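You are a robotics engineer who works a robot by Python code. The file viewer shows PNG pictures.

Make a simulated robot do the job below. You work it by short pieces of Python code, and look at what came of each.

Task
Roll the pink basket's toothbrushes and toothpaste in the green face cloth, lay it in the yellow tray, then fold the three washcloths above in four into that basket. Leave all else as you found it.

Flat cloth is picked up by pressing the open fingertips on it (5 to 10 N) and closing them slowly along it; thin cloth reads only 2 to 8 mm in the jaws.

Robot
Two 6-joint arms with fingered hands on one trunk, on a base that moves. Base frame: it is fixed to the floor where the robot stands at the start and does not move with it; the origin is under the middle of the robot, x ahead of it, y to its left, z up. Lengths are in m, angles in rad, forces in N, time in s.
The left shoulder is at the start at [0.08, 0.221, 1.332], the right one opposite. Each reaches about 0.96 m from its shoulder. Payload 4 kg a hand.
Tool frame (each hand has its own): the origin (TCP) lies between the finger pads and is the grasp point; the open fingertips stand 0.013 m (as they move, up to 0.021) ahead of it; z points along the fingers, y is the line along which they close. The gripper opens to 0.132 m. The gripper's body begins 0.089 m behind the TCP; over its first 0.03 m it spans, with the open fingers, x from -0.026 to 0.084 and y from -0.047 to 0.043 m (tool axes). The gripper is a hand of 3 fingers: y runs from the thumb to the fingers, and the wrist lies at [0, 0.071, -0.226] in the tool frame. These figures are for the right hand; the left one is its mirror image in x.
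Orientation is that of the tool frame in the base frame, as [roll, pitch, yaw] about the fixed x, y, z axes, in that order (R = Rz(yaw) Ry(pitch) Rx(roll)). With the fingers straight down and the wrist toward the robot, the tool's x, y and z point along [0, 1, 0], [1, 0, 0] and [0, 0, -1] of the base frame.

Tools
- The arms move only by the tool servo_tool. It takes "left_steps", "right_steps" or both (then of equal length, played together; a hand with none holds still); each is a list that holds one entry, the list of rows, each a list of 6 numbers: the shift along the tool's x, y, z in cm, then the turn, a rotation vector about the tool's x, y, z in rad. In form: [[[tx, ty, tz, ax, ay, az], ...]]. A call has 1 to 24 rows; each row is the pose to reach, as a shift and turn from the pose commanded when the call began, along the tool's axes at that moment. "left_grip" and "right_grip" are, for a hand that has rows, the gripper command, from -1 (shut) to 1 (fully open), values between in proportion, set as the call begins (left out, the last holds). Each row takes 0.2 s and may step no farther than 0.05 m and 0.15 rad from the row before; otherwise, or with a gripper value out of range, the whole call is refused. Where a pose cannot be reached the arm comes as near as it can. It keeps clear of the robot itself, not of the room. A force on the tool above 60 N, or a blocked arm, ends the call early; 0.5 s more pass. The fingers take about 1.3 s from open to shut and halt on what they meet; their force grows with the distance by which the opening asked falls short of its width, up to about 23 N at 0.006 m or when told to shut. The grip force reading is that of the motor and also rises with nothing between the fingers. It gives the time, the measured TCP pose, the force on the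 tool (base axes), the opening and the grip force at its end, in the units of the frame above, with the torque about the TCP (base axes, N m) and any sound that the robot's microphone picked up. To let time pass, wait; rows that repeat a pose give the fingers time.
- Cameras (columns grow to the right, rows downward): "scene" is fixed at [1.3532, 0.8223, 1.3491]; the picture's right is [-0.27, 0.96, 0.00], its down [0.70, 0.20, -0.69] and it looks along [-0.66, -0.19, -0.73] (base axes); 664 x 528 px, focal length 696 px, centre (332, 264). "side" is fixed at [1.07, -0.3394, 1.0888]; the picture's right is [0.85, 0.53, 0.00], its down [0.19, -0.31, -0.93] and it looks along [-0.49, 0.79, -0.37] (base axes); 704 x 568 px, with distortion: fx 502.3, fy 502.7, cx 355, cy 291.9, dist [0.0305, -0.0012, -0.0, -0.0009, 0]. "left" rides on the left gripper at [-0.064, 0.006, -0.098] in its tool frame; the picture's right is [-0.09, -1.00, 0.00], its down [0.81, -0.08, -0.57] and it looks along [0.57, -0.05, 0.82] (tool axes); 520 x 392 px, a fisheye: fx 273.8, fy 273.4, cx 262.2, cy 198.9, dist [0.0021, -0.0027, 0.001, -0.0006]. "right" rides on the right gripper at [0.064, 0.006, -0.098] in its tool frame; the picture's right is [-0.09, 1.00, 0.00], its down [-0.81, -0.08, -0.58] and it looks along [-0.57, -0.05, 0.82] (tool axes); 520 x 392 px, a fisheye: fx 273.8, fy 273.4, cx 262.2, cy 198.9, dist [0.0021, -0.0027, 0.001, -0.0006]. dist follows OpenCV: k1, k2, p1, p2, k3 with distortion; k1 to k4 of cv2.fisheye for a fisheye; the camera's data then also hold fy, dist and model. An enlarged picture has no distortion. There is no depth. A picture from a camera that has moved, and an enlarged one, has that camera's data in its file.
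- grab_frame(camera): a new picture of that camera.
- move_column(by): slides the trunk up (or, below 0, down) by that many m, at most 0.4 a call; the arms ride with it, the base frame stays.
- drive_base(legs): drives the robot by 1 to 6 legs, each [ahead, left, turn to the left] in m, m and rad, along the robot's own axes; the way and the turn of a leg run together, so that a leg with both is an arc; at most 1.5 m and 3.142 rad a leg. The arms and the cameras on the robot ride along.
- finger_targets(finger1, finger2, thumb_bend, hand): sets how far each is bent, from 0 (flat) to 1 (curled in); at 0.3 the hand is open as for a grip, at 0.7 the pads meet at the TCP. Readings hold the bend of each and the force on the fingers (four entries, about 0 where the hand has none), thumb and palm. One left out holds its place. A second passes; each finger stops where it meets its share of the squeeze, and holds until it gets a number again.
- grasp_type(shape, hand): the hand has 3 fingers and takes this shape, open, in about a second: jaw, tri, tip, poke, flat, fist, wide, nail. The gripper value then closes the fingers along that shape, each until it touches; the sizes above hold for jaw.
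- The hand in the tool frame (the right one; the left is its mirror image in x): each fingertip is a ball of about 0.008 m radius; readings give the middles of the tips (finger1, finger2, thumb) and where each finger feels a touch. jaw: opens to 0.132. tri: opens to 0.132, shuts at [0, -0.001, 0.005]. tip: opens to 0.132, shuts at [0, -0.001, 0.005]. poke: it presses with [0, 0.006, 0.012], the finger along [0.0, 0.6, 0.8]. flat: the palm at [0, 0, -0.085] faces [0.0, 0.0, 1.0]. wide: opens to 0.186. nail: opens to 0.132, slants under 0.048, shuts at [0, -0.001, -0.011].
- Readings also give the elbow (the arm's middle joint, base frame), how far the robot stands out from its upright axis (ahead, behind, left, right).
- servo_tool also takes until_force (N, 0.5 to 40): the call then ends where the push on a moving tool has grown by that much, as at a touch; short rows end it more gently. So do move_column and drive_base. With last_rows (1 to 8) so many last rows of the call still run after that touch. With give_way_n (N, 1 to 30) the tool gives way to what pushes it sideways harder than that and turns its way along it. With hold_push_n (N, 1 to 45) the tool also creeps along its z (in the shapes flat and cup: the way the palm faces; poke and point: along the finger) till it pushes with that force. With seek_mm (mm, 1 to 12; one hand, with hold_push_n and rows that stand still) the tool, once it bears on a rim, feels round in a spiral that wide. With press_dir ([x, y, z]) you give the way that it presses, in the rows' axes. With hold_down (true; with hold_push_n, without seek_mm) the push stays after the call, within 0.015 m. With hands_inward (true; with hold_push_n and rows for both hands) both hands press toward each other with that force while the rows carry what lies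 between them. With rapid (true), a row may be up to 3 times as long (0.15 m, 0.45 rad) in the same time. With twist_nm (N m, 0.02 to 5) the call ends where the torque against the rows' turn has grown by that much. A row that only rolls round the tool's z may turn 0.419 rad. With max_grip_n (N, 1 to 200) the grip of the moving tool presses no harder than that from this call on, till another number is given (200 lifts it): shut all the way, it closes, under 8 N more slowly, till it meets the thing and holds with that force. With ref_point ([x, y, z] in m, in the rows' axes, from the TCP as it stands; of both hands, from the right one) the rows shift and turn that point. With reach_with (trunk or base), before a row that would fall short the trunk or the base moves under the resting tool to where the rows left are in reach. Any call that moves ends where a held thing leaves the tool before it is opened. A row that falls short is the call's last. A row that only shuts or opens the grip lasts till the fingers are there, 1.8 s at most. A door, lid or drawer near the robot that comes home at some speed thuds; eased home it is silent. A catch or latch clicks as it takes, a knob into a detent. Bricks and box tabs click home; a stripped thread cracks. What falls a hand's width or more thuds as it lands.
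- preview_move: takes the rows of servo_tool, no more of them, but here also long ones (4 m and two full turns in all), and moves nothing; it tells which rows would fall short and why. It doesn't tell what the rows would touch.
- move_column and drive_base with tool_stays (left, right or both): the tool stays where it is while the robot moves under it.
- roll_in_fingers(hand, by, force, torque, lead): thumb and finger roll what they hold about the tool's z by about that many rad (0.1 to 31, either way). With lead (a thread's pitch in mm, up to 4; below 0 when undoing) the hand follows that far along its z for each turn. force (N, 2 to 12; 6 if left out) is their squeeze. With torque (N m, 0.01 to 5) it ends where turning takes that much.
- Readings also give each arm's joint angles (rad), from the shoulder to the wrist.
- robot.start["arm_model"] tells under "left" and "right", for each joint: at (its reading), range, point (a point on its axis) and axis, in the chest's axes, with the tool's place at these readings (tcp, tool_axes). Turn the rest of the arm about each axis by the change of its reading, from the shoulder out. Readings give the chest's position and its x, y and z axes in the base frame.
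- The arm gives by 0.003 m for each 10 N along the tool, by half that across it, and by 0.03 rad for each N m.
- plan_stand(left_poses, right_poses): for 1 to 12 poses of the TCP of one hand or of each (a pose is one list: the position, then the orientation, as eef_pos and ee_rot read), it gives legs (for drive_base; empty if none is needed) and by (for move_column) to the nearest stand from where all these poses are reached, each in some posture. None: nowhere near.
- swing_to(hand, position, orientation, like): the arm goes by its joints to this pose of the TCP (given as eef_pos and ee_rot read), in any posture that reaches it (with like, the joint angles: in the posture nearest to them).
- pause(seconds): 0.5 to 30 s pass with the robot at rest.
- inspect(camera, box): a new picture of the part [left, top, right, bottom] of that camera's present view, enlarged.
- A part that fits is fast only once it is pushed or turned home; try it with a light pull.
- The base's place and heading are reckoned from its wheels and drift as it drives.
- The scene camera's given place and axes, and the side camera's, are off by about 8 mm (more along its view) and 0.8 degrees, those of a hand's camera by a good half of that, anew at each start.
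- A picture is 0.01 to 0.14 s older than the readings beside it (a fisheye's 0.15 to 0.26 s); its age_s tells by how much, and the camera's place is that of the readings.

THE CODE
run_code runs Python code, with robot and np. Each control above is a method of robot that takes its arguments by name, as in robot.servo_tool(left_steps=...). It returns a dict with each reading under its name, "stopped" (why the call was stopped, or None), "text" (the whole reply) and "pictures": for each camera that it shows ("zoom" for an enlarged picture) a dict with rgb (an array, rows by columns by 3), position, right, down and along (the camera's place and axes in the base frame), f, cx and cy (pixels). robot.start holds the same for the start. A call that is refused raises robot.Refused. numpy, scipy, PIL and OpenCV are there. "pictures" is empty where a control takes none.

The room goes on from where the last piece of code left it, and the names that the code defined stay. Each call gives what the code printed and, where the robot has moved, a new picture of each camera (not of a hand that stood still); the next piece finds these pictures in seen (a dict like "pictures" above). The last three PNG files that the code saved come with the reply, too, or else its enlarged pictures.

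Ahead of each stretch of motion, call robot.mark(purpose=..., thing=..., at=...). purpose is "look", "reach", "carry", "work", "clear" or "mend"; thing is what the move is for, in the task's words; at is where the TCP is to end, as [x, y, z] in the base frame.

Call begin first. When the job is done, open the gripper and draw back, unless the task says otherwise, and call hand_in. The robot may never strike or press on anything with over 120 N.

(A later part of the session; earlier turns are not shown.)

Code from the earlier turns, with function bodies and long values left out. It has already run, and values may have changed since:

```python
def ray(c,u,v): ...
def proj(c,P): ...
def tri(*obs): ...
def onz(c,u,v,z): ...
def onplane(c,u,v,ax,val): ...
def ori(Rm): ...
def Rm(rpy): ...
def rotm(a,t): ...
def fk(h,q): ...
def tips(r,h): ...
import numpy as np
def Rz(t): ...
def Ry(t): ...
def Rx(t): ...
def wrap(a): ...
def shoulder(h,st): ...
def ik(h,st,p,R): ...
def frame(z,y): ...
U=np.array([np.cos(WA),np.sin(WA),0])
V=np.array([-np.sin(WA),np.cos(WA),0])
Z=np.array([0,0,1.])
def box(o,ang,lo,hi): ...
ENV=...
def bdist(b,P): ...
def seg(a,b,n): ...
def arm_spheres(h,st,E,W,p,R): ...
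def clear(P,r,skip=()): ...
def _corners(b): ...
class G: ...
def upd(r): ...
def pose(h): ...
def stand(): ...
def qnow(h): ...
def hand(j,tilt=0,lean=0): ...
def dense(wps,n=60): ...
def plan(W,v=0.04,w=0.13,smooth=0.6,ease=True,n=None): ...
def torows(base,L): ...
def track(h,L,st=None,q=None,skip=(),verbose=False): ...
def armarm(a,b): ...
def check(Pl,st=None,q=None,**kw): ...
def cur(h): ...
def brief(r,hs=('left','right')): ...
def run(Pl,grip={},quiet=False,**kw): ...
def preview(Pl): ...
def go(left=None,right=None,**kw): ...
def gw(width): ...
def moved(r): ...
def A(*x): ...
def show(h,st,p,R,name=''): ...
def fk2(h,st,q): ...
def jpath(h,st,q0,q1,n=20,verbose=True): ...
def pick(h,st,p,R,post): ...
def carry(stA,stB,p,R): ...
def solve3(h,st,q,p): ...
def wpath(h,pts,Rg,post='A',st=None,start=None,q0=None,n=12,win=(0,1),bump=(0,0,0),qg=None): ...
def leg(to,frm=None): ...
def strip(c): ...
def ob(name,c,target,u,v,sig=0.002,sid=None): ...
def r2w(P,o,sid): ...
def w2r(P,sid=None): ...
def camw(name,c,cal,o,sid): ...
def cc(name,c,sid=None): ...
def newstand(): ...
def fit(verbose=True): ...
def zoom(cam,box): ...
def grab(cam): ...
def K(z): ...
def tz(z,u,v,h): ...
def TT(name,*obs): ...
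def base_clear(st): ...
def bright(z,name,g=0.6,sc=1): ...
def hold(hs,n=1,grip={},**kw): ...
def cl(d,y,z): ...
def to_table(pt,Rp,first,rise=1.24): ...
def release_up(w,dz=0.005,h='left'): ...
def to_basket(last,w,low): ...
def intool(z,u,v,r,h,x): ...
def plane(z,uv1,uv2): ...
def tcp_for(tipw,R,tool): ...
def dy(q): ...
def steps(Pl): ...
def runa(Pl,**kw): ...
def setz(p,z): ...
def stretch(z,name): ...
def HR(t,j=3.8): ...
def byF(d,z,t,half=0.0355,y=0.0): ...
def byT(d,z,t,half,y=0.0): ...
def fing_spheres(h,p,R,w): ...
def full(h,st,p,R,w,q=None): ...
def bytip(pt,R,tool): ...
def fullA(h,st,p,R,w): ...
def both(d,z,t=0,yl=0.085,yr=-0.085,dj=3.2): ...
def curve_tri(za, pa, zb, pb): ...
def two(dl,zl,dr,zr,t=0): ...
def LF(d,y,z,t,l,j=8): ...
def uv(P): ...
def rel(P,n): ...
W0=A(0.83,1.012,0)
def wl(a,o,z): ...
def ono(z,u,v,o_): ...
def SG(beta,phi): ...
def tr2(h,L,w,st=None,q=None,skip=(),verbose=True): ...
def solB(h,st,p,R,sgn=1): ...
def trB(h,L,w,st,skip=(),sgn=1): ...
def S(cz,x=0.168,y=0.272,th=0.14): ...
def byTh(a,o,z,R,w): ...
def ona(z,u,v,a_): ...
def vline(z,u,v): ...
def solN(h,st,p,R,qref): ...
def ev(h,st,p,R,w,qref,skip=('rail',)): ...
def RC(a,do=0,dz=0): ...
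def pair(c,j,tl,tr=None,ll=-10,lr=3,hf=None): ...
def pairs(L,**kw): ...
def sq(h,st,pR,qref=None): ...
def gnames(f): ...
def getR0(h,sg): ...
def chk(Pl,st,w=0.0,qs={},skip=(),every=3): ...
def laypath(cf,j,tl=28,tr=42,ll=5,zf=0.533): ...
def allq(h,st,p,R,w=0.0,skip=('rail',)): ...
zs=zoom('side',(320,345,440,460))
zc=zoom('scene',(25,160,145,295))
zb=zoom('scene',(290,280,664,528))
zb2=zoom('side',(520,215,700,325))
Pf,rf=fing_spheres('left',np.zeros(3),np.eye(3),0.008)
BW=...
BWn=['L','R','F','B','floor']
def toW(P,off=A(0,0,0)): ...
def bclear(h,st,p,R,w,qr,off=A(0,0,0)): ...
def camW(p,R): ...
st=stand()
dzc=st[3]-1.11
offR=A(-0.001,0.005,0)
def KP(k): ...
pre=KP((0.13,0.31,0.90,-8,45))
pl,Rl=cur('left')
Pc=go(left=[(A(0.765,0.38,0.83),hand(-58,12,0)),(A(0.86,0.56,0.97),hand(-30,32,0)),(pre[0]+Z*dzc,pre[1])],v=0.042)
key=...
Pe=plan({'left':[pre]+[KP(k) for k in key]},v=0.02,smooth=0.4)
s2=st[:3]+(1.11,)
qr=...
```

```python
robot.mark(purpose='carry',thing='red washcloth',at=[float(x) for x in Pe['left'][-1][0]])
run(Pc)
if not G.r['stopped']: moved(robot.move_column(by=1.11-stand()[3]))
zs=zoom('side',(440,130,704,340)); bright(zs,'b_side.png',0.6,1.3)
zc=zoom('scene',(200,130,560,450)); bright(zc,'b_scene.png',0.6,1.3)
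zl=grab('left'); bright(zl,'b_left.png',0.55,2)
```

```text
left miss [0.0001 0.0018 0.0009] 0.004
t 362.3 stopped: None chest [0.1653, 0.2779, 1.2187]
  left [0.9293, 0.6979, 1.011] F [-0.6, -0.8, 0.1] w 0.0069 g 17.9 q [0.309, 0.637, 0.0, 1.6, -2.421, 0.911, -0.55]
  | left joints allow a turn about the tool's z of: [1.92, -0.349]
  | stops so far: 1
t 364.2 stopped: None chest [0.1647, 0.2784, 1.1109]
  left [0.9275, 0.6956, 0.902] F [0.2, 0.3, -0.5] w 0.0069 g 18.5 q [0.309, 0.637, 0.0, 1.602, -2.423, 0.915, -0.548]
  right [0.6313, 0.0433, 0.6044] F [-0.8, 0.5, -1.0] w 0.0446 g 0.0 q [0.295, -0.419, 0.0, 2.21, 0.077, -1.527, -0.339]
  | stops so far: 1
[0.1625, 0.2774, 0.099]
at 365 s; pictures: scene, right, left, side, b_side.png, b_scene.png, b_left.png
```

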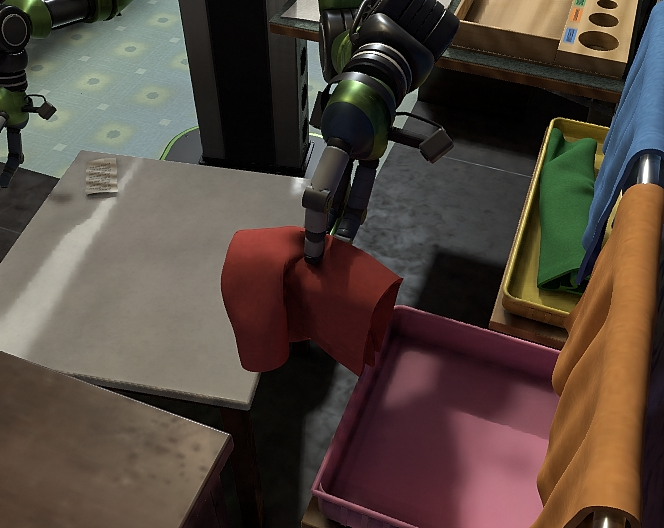

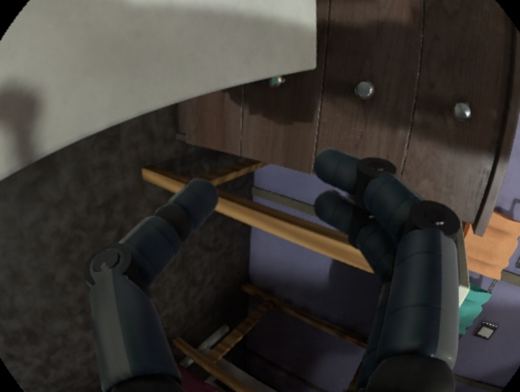

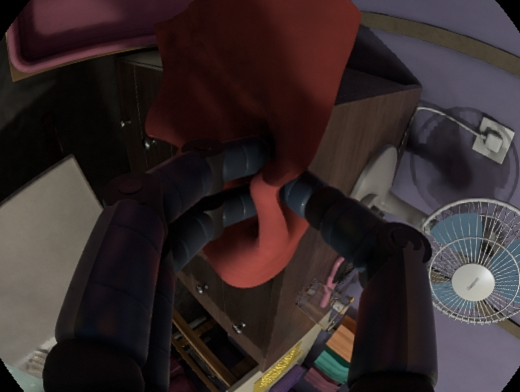

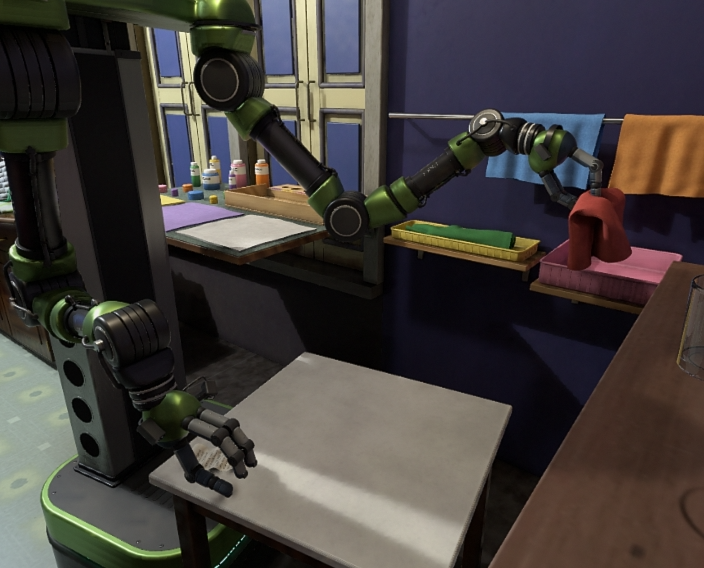

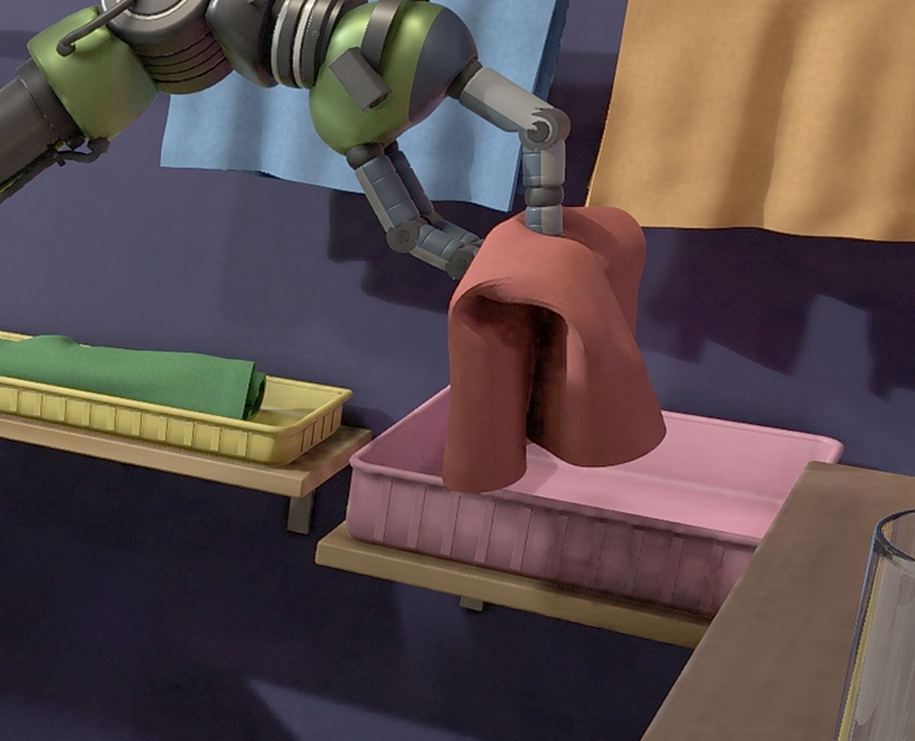

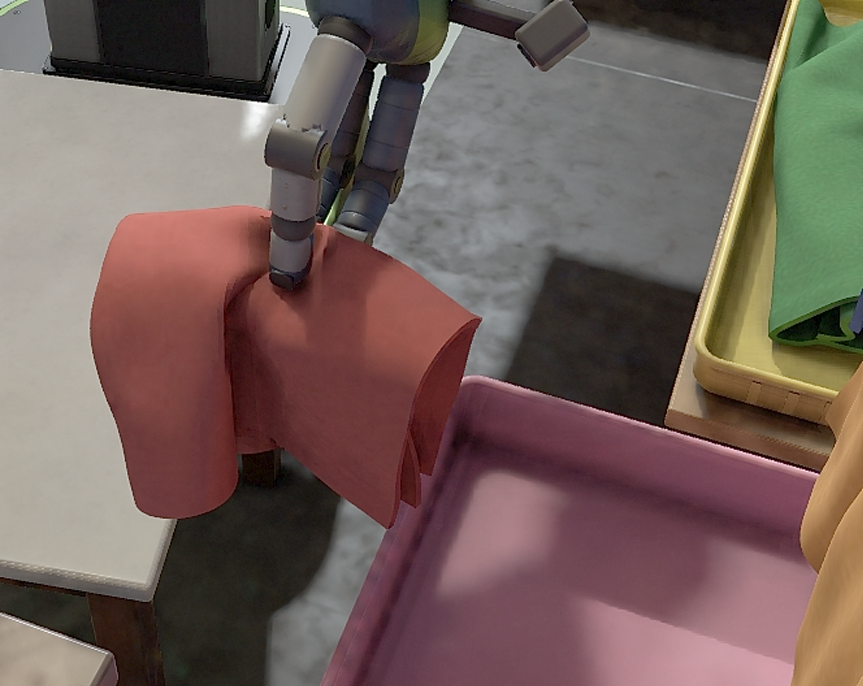

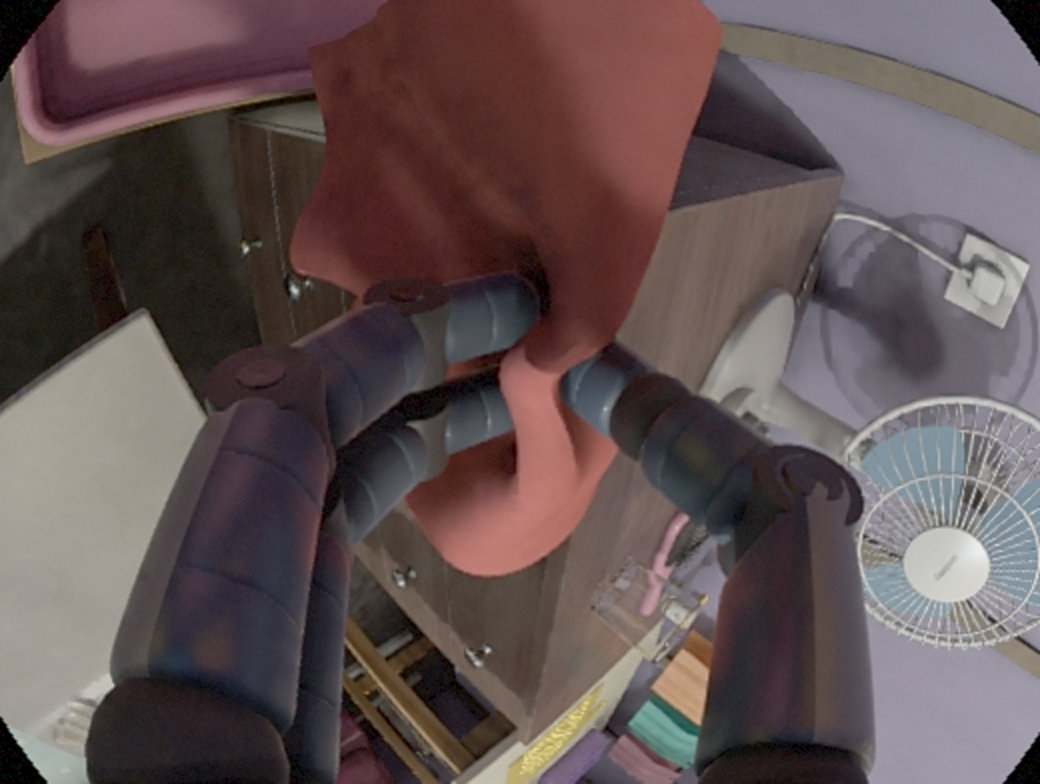

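```python
G.cmd={}
st=stand()
tp=tips(G.r,'left'); P_=TT('thumb',(zs,543/1.3,232/1.3),(zc,290/1.3,268/1.3)); print(tp[2], tp[2]-P_)
key=[(0.178,0.235,0.897,0,50),(0.218,0.18,0.88,6,54),(0.234,0.152,0.852,8,55),(0.230,0.145,0.818,7,55),(0.19,0.142,0.802,1,48),(0.148,0.14,0.779,-4,36),(0.108,0.14,0.758,-5,24)]
Pe=go(left=[KP(k) for k in key],v=0.018,smooth=0.35)
chk(Pe,st,skip=('basket','rail')); check(Pe,skip=('basket','rail'))
qr=qnow('left')[4:]
for p_,R_ in Pe['left']:
    s=solN('left',st,p_,R_,qr); qr=s[0][4:]
    print(np.round(toW(p_,offR)[0],3),np.round(s[0],2),bclear('left',st,p_,R_,0.008,qr,offR),camW(p_-offR,R_))
preview(Pe)
```

```text
thumb [0.9442 0.693  0.9107] 0.0019
[0.939  0.6942 0.909 ] [-0.0053  0.0012 -0.0018]
left 23 rows; unreachable [] margin 0.44 jump 0.25 reach 0.711 arm 0.044 wall@22 fing 0.063 trayshelf@22 q [0.5, 0.91, 0.0, 0.85, -2.34, 0.92, -0.9]
left 23 rows {'ok': np.True_, 'clear': (0.044, 'wall', 22), 'margin': 0.443, 'jump': 0.25, 'q': array([ 0.5033,  0.907 ,  0.    ,  0.8464, -2.3422,  0.9232, -0.9017])}
 arm-arm 0.33
[0.133 0.303 0.902] [ 0.32  0.64  0.    1.58 -2.42  0.89 -0.56] (0.132, 'F') [0.061 0.235 0.966]
[0.143 0.289 0.901] [ 0.32  0.66  0.    1.53 -2.41  0.84 -0.58] (0.128, 'F') [0.068 0.223 0.964]
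[0.152 0.274 0.9  ] [ 0.33  0.68  0.    1.48 -2.4   0.79 -0.6 ] (0.125, 'F') [0.074 0.21  0.962]
[0.162 0.26  0.899] [ 0.34  0.7   0.    1.42 -2.38  0.74 -0.63] (0.124, 'F') [0.081 0.198 0.96 ]
[0.171 0.246 0.898] [ 0.34  0.73  0.    1.36 -2.36  0.68 -0.66] (0.122, 'F') [0.088 0.186 0.957]
[0.181 0.231 0.896] [ 0.35  0.75  0.    1.29 -2.33  0.63 -0.7 ] (0.12, 'F') [0.095 0.174 0.954]
[0.191 0.218 0.892] [ 0.35  0.78  0.    1.22 -2.29  0.57 -0.76] (0.115, 'F') [0.103 0.162 0.948]
[0.2   0.204 0.887] [ 0.35  0.81  0.    1.14 -2.23  0.51 -0.83] (0.112, 'F') [0.11  0.151 0.943]
[0.21  0.19  0.883] [ 0.36  0.84  0.    1.05 -2.15  0.45 -0.92] (0.11, 'F') [0.118 0.14  0.937]
[0.219 0.177 0.877] [ 0.36  0.88  0.    0.95 -2.03  0.39 -1.06] (0.108, 'F') [0.125 0.129 0.93 ]
[0.226 0.166 0.866] [ 0.37  0.91  0.    0.84 -1.85  0.35 -1.24] (0.099, 'R') [0.131 0.119 0.918]
[0.232 0.155 0.854] [ 0.37  0.96  0.    0.72 -1.62  0.33 -1.49] (0.086, 'R') [0.136 0.11  0.906]
[0.232 0.149 0.839] [ 0.38  0.98  0.    0.63 -1.41  0.35 -1.71] (0.072, 'R') [0.136 0.104 0.89 ]
[0.23  0.146 0.823] [ 0.39  1.    0.    0.55 -1.28  0.38 -1.85] (0.059, 'R') [0.134 0.099 0.874]
[0.218 0.144 0.813] [ 0.41  0.97  0.    0.6  -1.44  0.42 -1.7 ] (0.059, 'R') [0.125 0.094 0.868]
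[0.202 0.143 0.807] [ 0.43  0.94  0.    0.67 -1.64  0.48 -1.49] (0.069, 'R') [0.114 0.089 0.865]
[0.186 0.142 0.8  ] [ 0.46  0.92  0.    0.72 -1.8   0.56 -1.34] (0.073, 'L') [0.104 0.084 0.863]
[0.171 0.141 0.791] [ 0.47  0.91  0.    0.76 -1.94  0.63 -1.22] (0.059, 'L') [0.096 0.08  0.86 ]
[0.156 0.14  0.783] [ 0.49  0.91  0.    0.78 -2.04  0.71 -1.13] (0.046, 'L') [0.088 0.077 0.857]
[0.14  0.14  0.775] [ 0.5   0.91  0.    0.8  -2.15  0.79 -1.05] (0.034, 'L') [0.08  0.075 0.853]
[0.125 0.14  0.767] [ 0.5   0.91  0.    0.83 -2.25  0.85 -0.97] (0.025, 'L') [0.071 0.075 0.85 ]
[0.113 0.14  0.761] [ 0.5   0.91  0.    0.84 -2.31  0.9  -0.92] (0.016, 'L') [0.065 0.074 0.847]
[0.108 0.14  0.758] [ 0.5   0.91  0.    0.85 -2.34  0.92 -0.9 ] (0.011, 'L') [0.062 0.074 0.845]
preview: every row is in reach
left fingertips at the last pose, as now bent (base frame): [[0.923, 0.88, 0.751], [0.921, 0.857, 0.751], [0.938, 0.867, 0.76]]
at 365 s; pictures: scene, side
```

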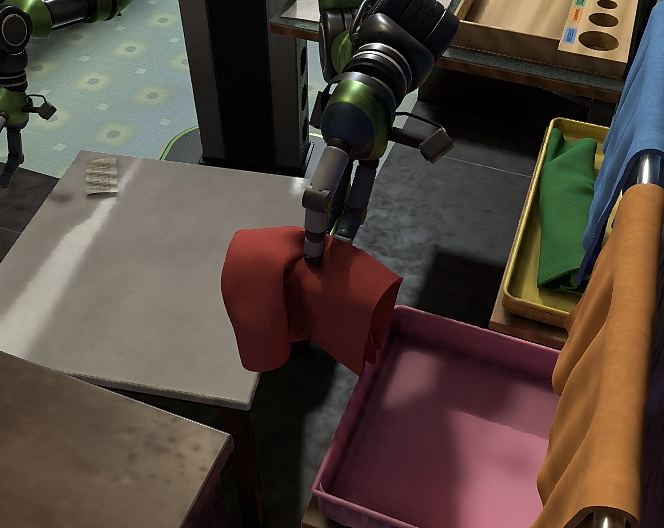

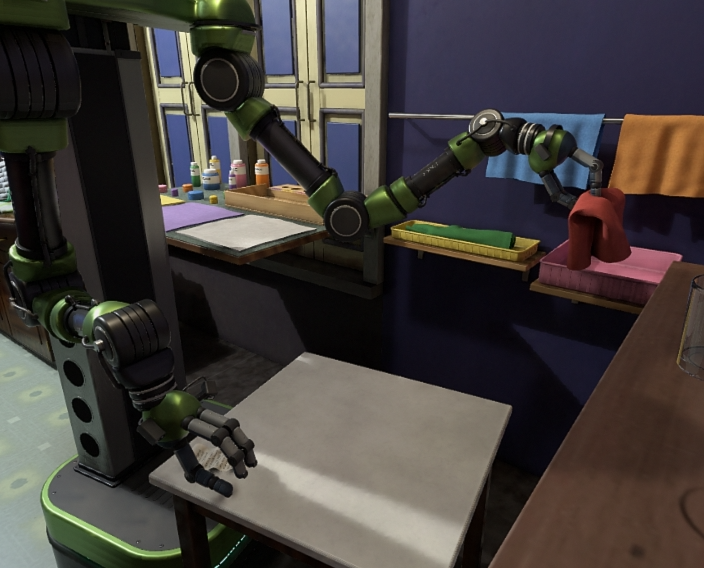

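```python
robot.mark(purpose='carry',thing='red washcloth',at=[float(x) for x in Pe['left'][-1][0]])
run(Pe)
zs=zoom('side',(500,150,704,330)); bright(zs,'b_side.png',0.6,1.3)
zc=zoom('scene',(300,270,640,528)); bright(zc,'b_scene.png',0.6,1.5)
zl=grab('left'); bright(zl,'b_left.png',0.55,2)
```

```text
left miss [ 0.0015  0.0004 -0.0017] 0.009
t 370.7 stopped: None chest [0.1649, 0.2789, 1.1109]
  left [0.9248, 0.8679, 0.7563] F [-0.6, -0.4, -0.2] w 0.0064 g 18.1 q [0.496, 0.918, 0.0, 0.831, -2.346, 0.922, -0.897]
  | left joints allow a turn about the tool's z of: [0.524, -0.524]
  | stops so far: 1
at 371 s; pictures: scene, left, side, b_side.png, b_scene.png, b_left.png
```

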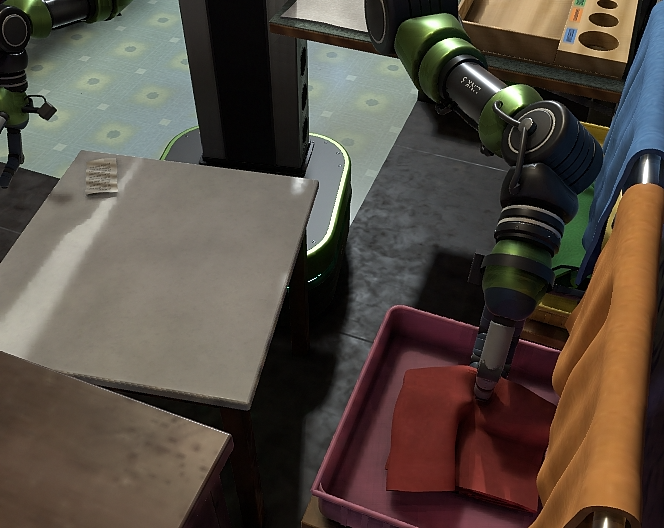

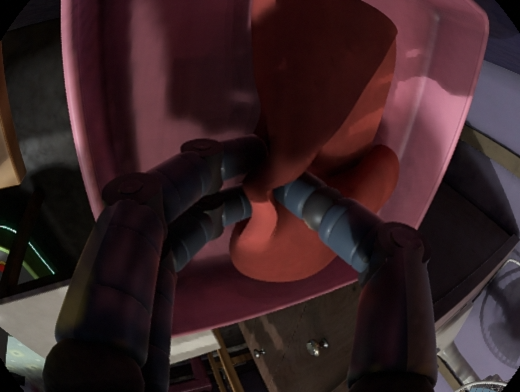

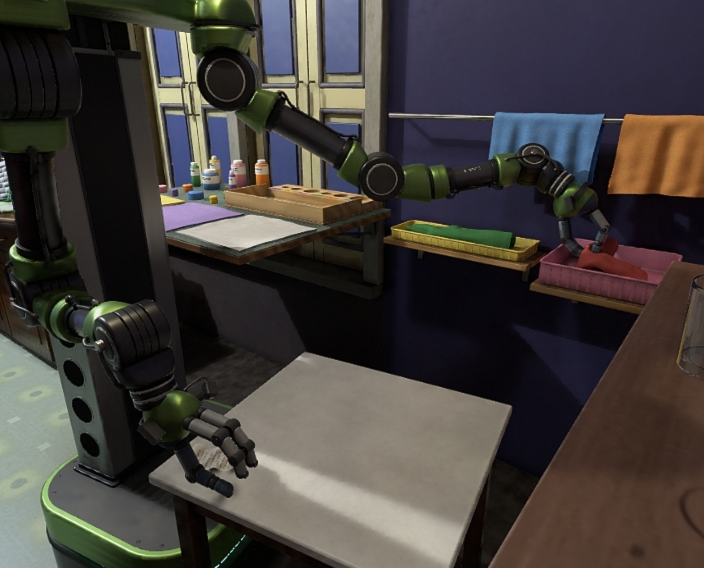

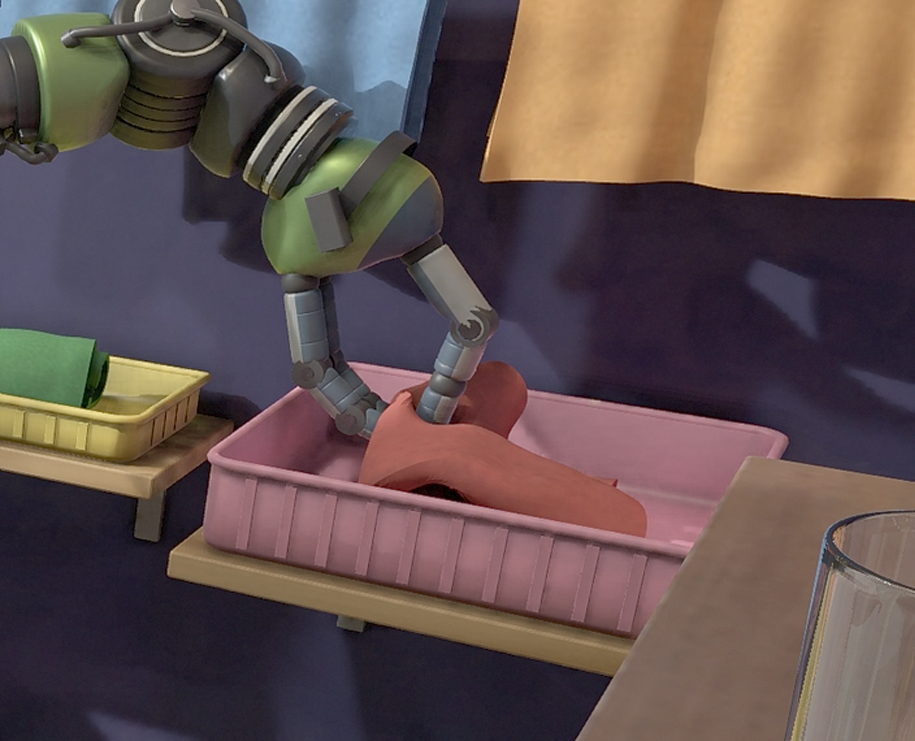

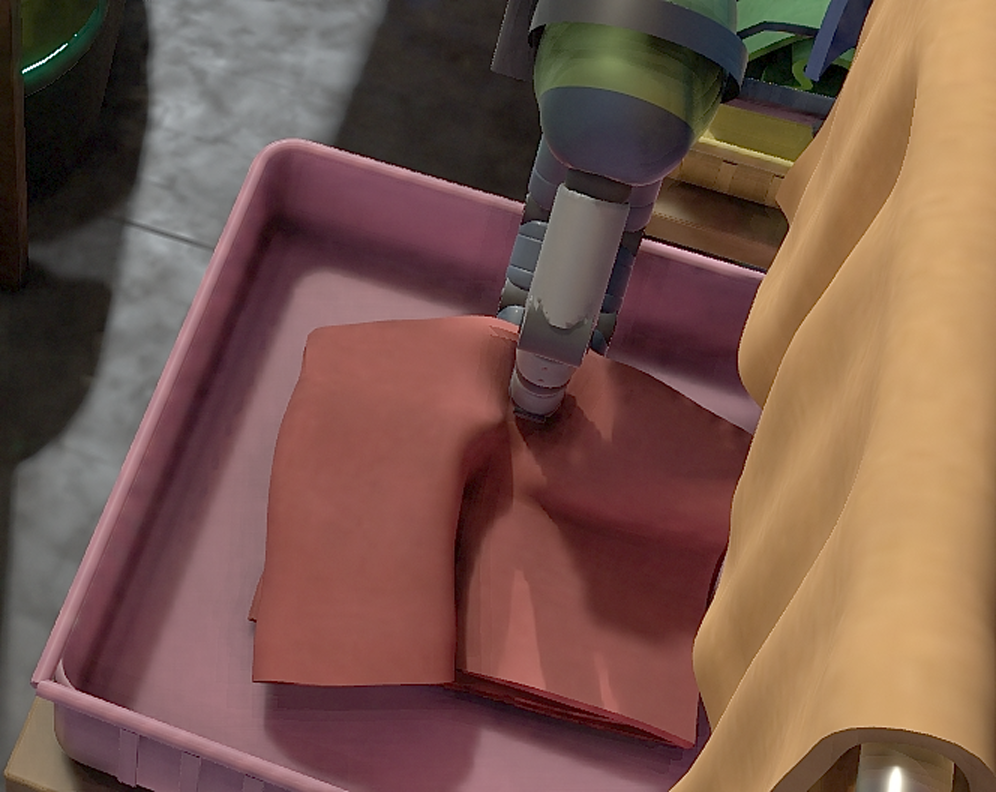

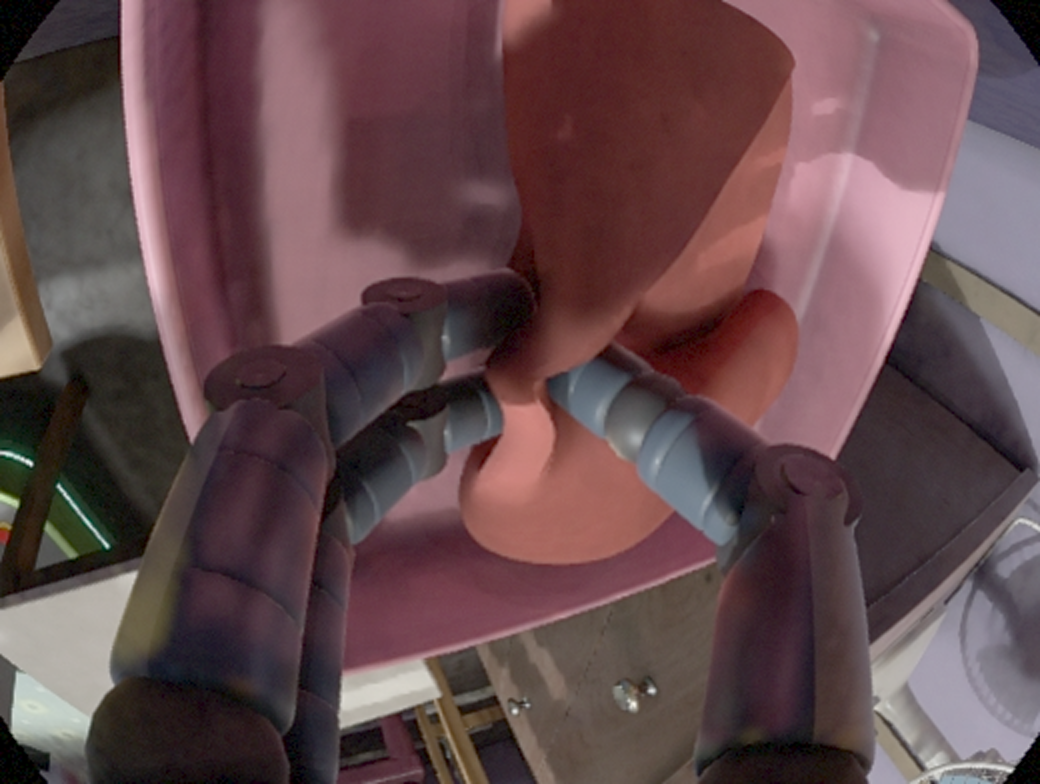

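```python
key=[(0.106,0.14,0.764,-5,22),(0.102,0.14,0.773,-5,20),(0.096,0.141,0.786,-5,20),(0.088,0.146,0.803,-5,22),(0.08,0.158,0.825,-5,25),(0.073,0.177,0.848,-5,28),(0.07,0.195,0.865,-5,30)]
Pr={'left':[KP(k) for k in key]}
qr=qnow('left')[4:]
for i,(p_,R_) in enumerate(Pr['left']):
    s=solN('left',st,p_,R_,qr); qr=s[0][4:]
    print(np.round(toW(p_,offR)[0],3),np.round(s[0],2),bclear('left',st,p_,R_,min(0.04,0.02*(i+1)),qr,A(-0.005,0.001,0)),camW(p_-offR,R_))
chk(Pr,st,w=0.04,skip=('basket','rail'))
robot.mark(purpose='clear',thing='red washcloth',at=[float(x) for x in Pr['left'][-1][0]])
run(Pr,grip={'left':gw(0.04)},max_grip_n=200)
zs=zoom('side',(520,210,700,330)); bright(zs,'b_side.png',0.6,1.3)
zc=zoom('scene',(300,290,620,528)); bright(zc,'b_scene.png',0.6,1.5)
zl=grab('left'); bright(zl,'b_left.png',0.55,2)
```

```text
[0.106 0.14  0.764] [ 0.5   0.93  0.    0.84 -2.39  0.95 -0.87] (0.015, 'L') [0.063 0.074 0.853]
[0.102 0.14  0.773] [ 0.5   0.94  0.    0.85 -2.43  1.   -0.82] (0.013, 'L') [0.062 0.074 0.863]
[0.096 0.141 0.786] [ 0.5   0.93  0.    0.92 -2.45  1.04 -0.79] (0.021, 'L') [0.056 0.075 0.876]
[0.088 0.146 0.803] [ 0.51  0.88  0.    1.04 -2.44  1.08 -0.75] (0.03, 'L') [0.045 0.08  0.892]
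[0.08  0.158 0.825] [ 0.51  0.83  0.    1.19 -2.43  1.11 -0.7 ] (0.048, 'L') [0.033 0.092 0.911]
[0.073 0.177 0.848] [ 0.51  0.78  0.    1.34 -2.43  1.14 -0.65] (0.069, 'L') [0.021 0.111 0.932]
[0.07  0.195 0.865] [ 0.49  0.74  0.    1.44 -2.44  1.15 -0.6 ] (0.085, 'L') [0.015 0.129 0.947]
left 7 rows; unreachable [] margin 0.41 jump 0.06 reach 0.685 arm 0.044 wall@1 fing 0.057 trayshelf@0 q [0.49, 0.74, 0.0, 1.44, -2.44, 1.15, -0.6]
  left miss [ 0.0009  0.0007 -0.0006] 0.005
t 372.6 stopped: None chest [0.1647, 0.2786, 1.1109]
  left [0.8812, 0.817, 0.8644] F [0.6, 0.9, -0.4] w 0.0421 g 0.1 q [0.485, 0.752, 0.0, 1.422, -2.44, 1.152, -0.597]
  | left joints allow a turn about the tool's z of: [1.745, -0.524]
  | stops so far: 1
at 373 s; pictures: scene, left, side, b_side.png, b_scene.png, b_left.png
```

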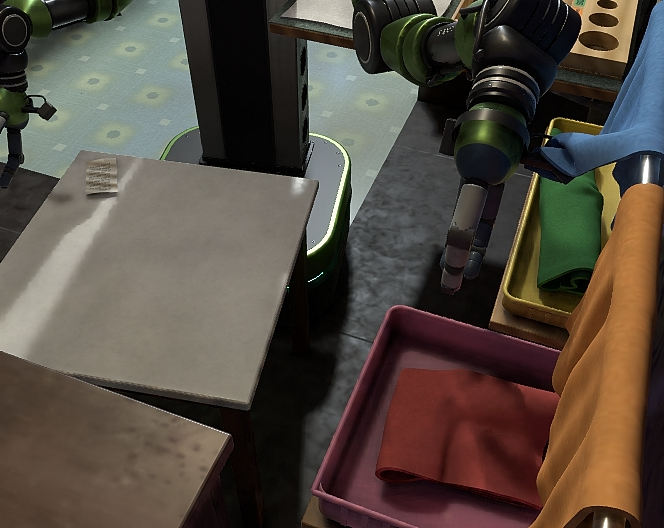

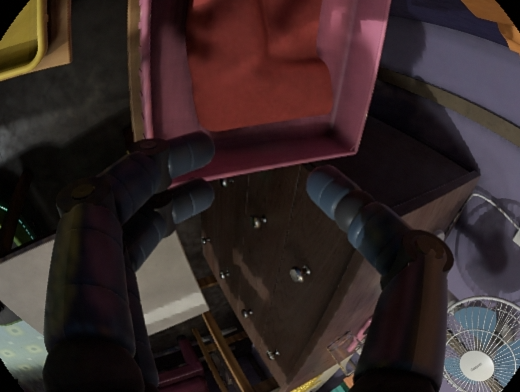

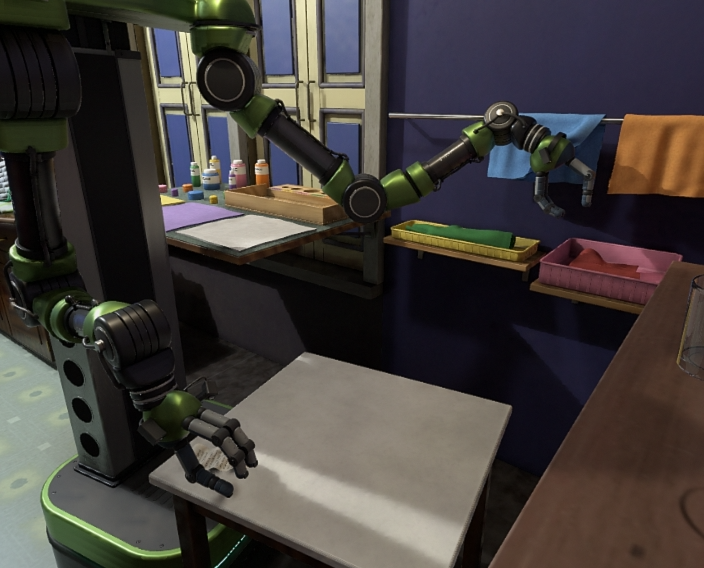

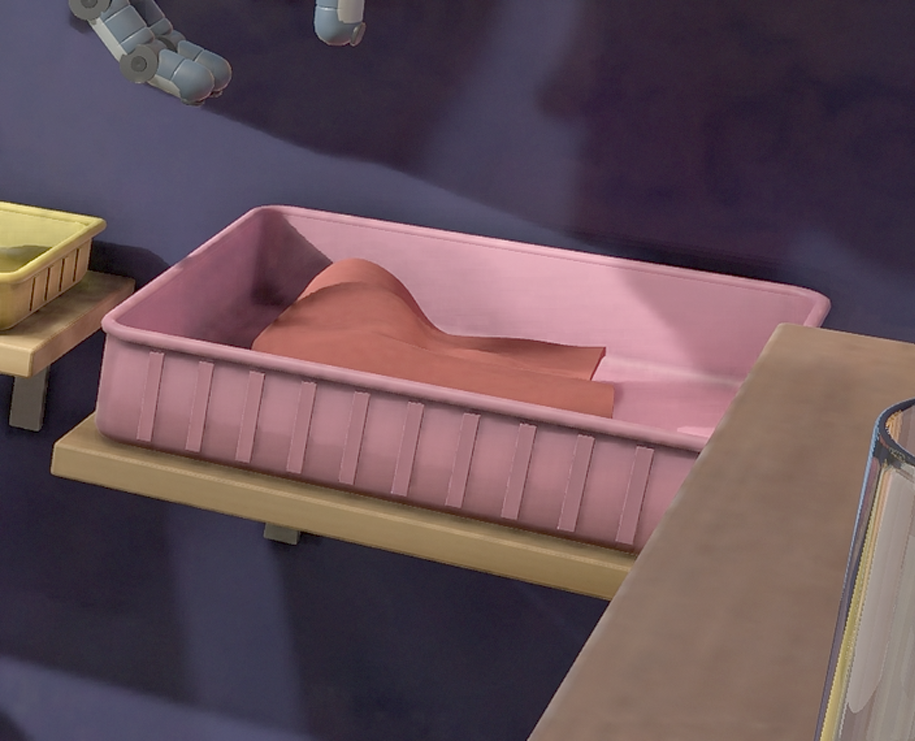

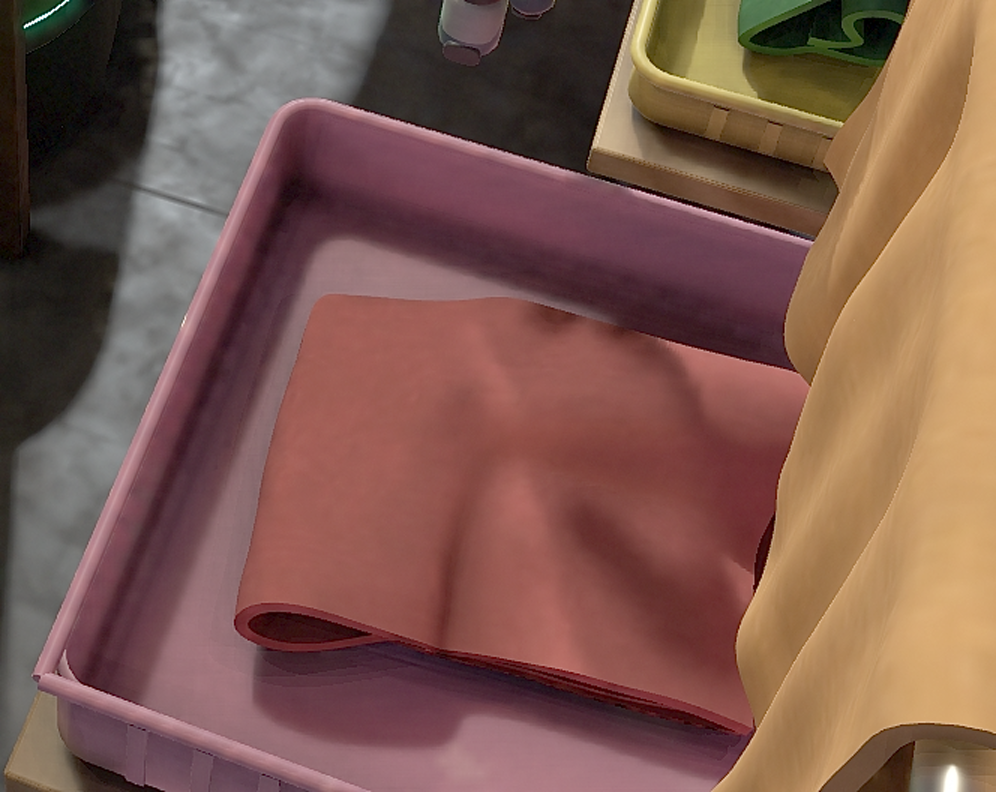

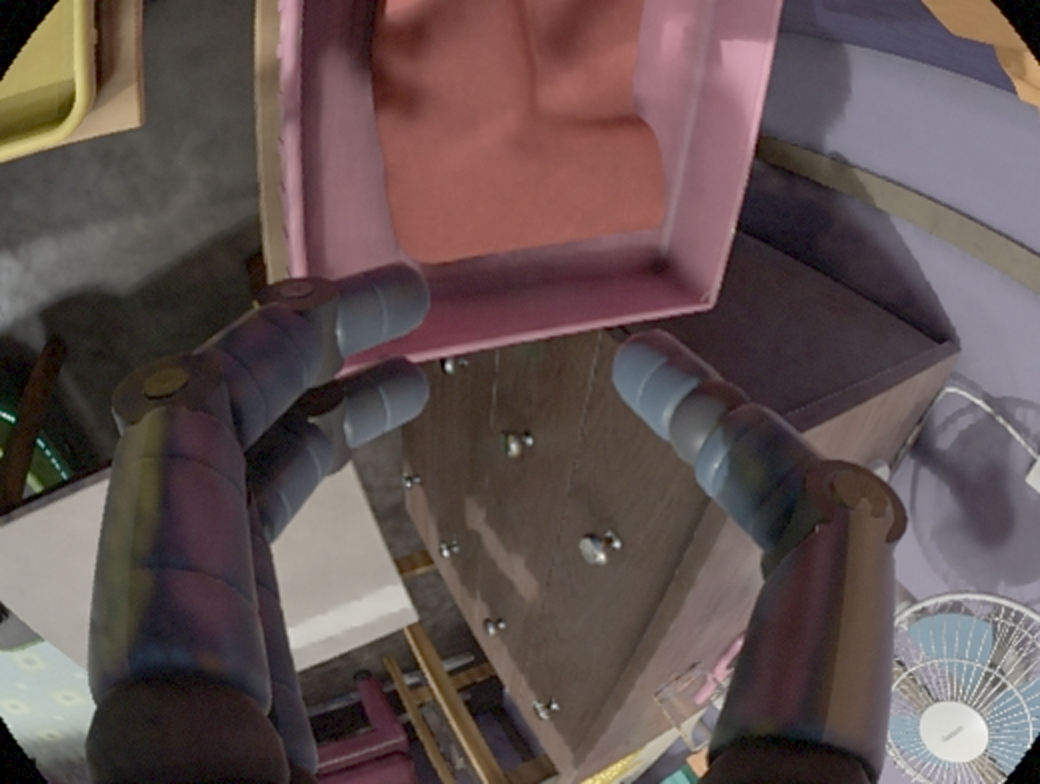

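```python
zc=zoom('scene',(480,30,664,270)); bright(zc,'b_scene.png',0.6,1.6)
zs=zoom('side',(470,90,630,220)); bright(zs,'b_side.png',0.6,1.3)
```

```text
at 374 s; pictures: b_scene.png, b_side.png
```

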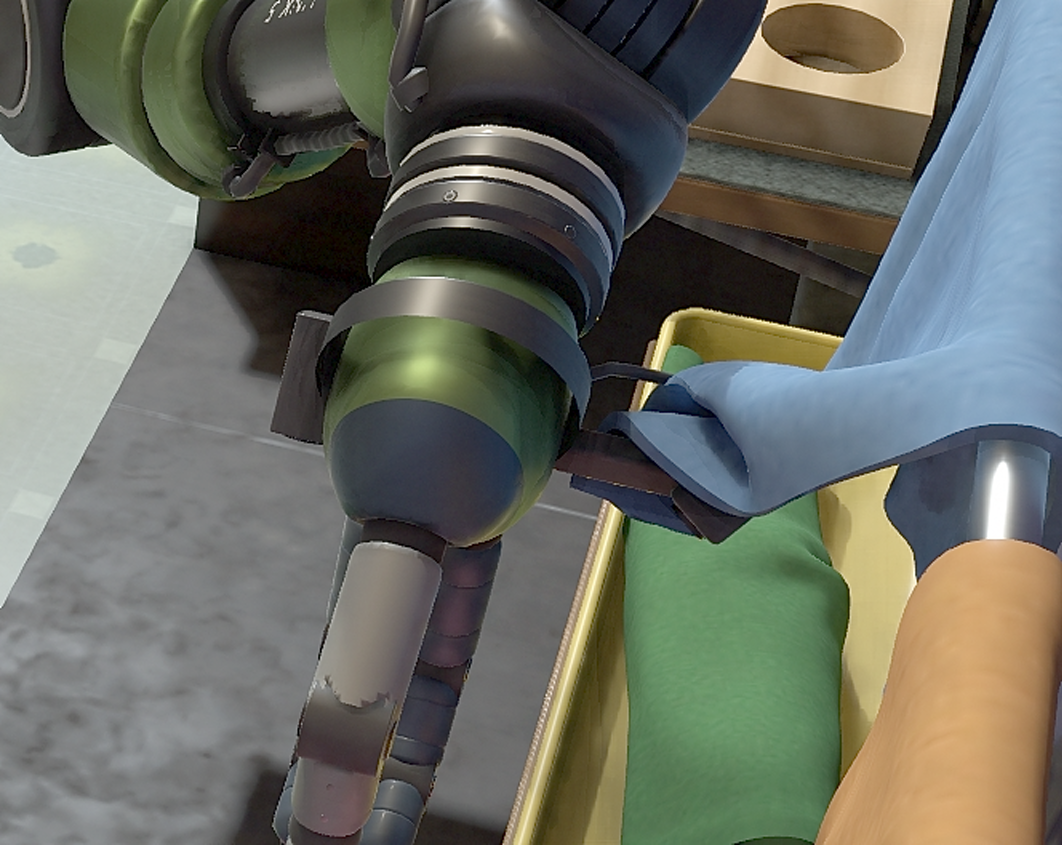

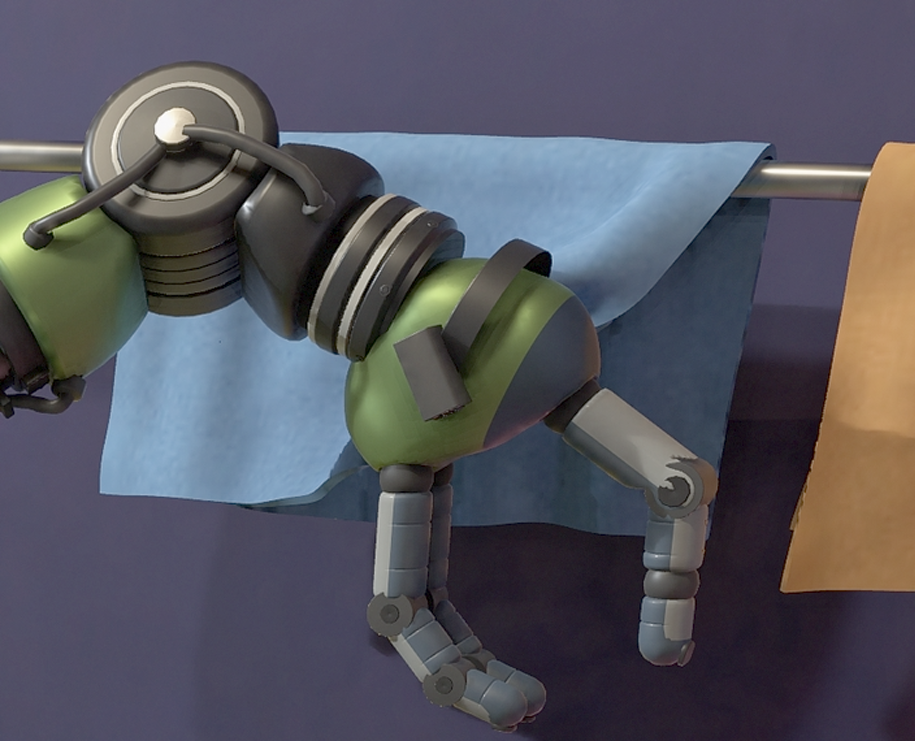

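```python
key=[(0.072,0.20,0.835,-5,30),(0.072,0.22,0.808,-5,31),(0.07,0.255,0.80,-5,33),(0.065,0.30,0.81,-5,35)]
Pr=go(left=[KP(k) for k in key],v=0.016)
qr=qnow('left')[4:]
for i,(p_,R_) in enumerate(Pr['left']):
    s=solN('left',st,p_,R_,qr); qr=s[0][4:]
    print(np.round(toW(p_,offR)[0],3),bclear('left',st,p_,R_,0.042,qr,A(-0.005,0.001,0)),camW(p_-offR,R_))
chk(Pr,st,w=0.04,skip=('basket','rail'))
robot.mark(purpose='mend',thing='blue washcloth',at=[float(x) for x in Pr['left'][-1][0]])
run(Pr)
zc=zoom('scene',(480,30,664,300)); bright(zc,'b_scene.png',0.6,1.3)
zs=zoom('side',(470,90,704,220)); bright(zs,'b_side.png',0.6,1.4)
```

```text
[0.07  0.196 0.858] (0.077, 'L') [0.016 0.131 0.939]
[0.071 0.199 0.843] (0.062, 'L') [0.017 0.134 0.925]
[0.072 0.205 0.829] (0.048, 'L') [0.017 0.139 0.911]
[0.072 0.214 0.817] (0.036, 'L') [0.016 0.148 0.898]
[0.072 0.225 0.808] (0.027, 'L') [0.015 0.16  0.889]
[0.071 0.239 0.804] (0.022, 'F') [0.013 0.174 0.884]
[0.07  0.254 0.802] (0.02, 'L') [0.011 0.189 0.881]
[0.068 0.269 0.803] (0.021, 'F') [0.009 0.203 0.882]
[0.067 0.284 0.806] (0.026, 'L') [0.006 0.218 0.884]
[0.066 0.295 0.809] (0.033, 'L') [0.004 0.229 0.886]
[0.065 0.3   0.81 ] (0.037, 'L') [0.003 0.234 0.887]
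left 11 rows; unreachable [] margin 0.35 jump 0.03 reach 0.592 arm 0.027 desk@10 fing 0.076 trayshelf@3 q [0.35, 0.47, 0.0, 1.7, -2.51, 1.0, -0.53]
  left miss [ 0.0016  0.0012 -0.0008] 0.007
t 376.8 stopped: None chest [0.1646, 0.2784, 1.1109]
  left [0.8671, 0.7134, 0.8092] F [0.3, -0.3, 0.1] w 0.0421 g 0.0 q [0.351, 0.478, 0.0, 1.686, -2.506, 0.998, -0.529]
  | left joints allow a turn about the tool's z of: [1.745, -0.349]
  | stops so far: 1
at 377 s; pictures: scene, left, side, b_scene.png, b_side.png
```

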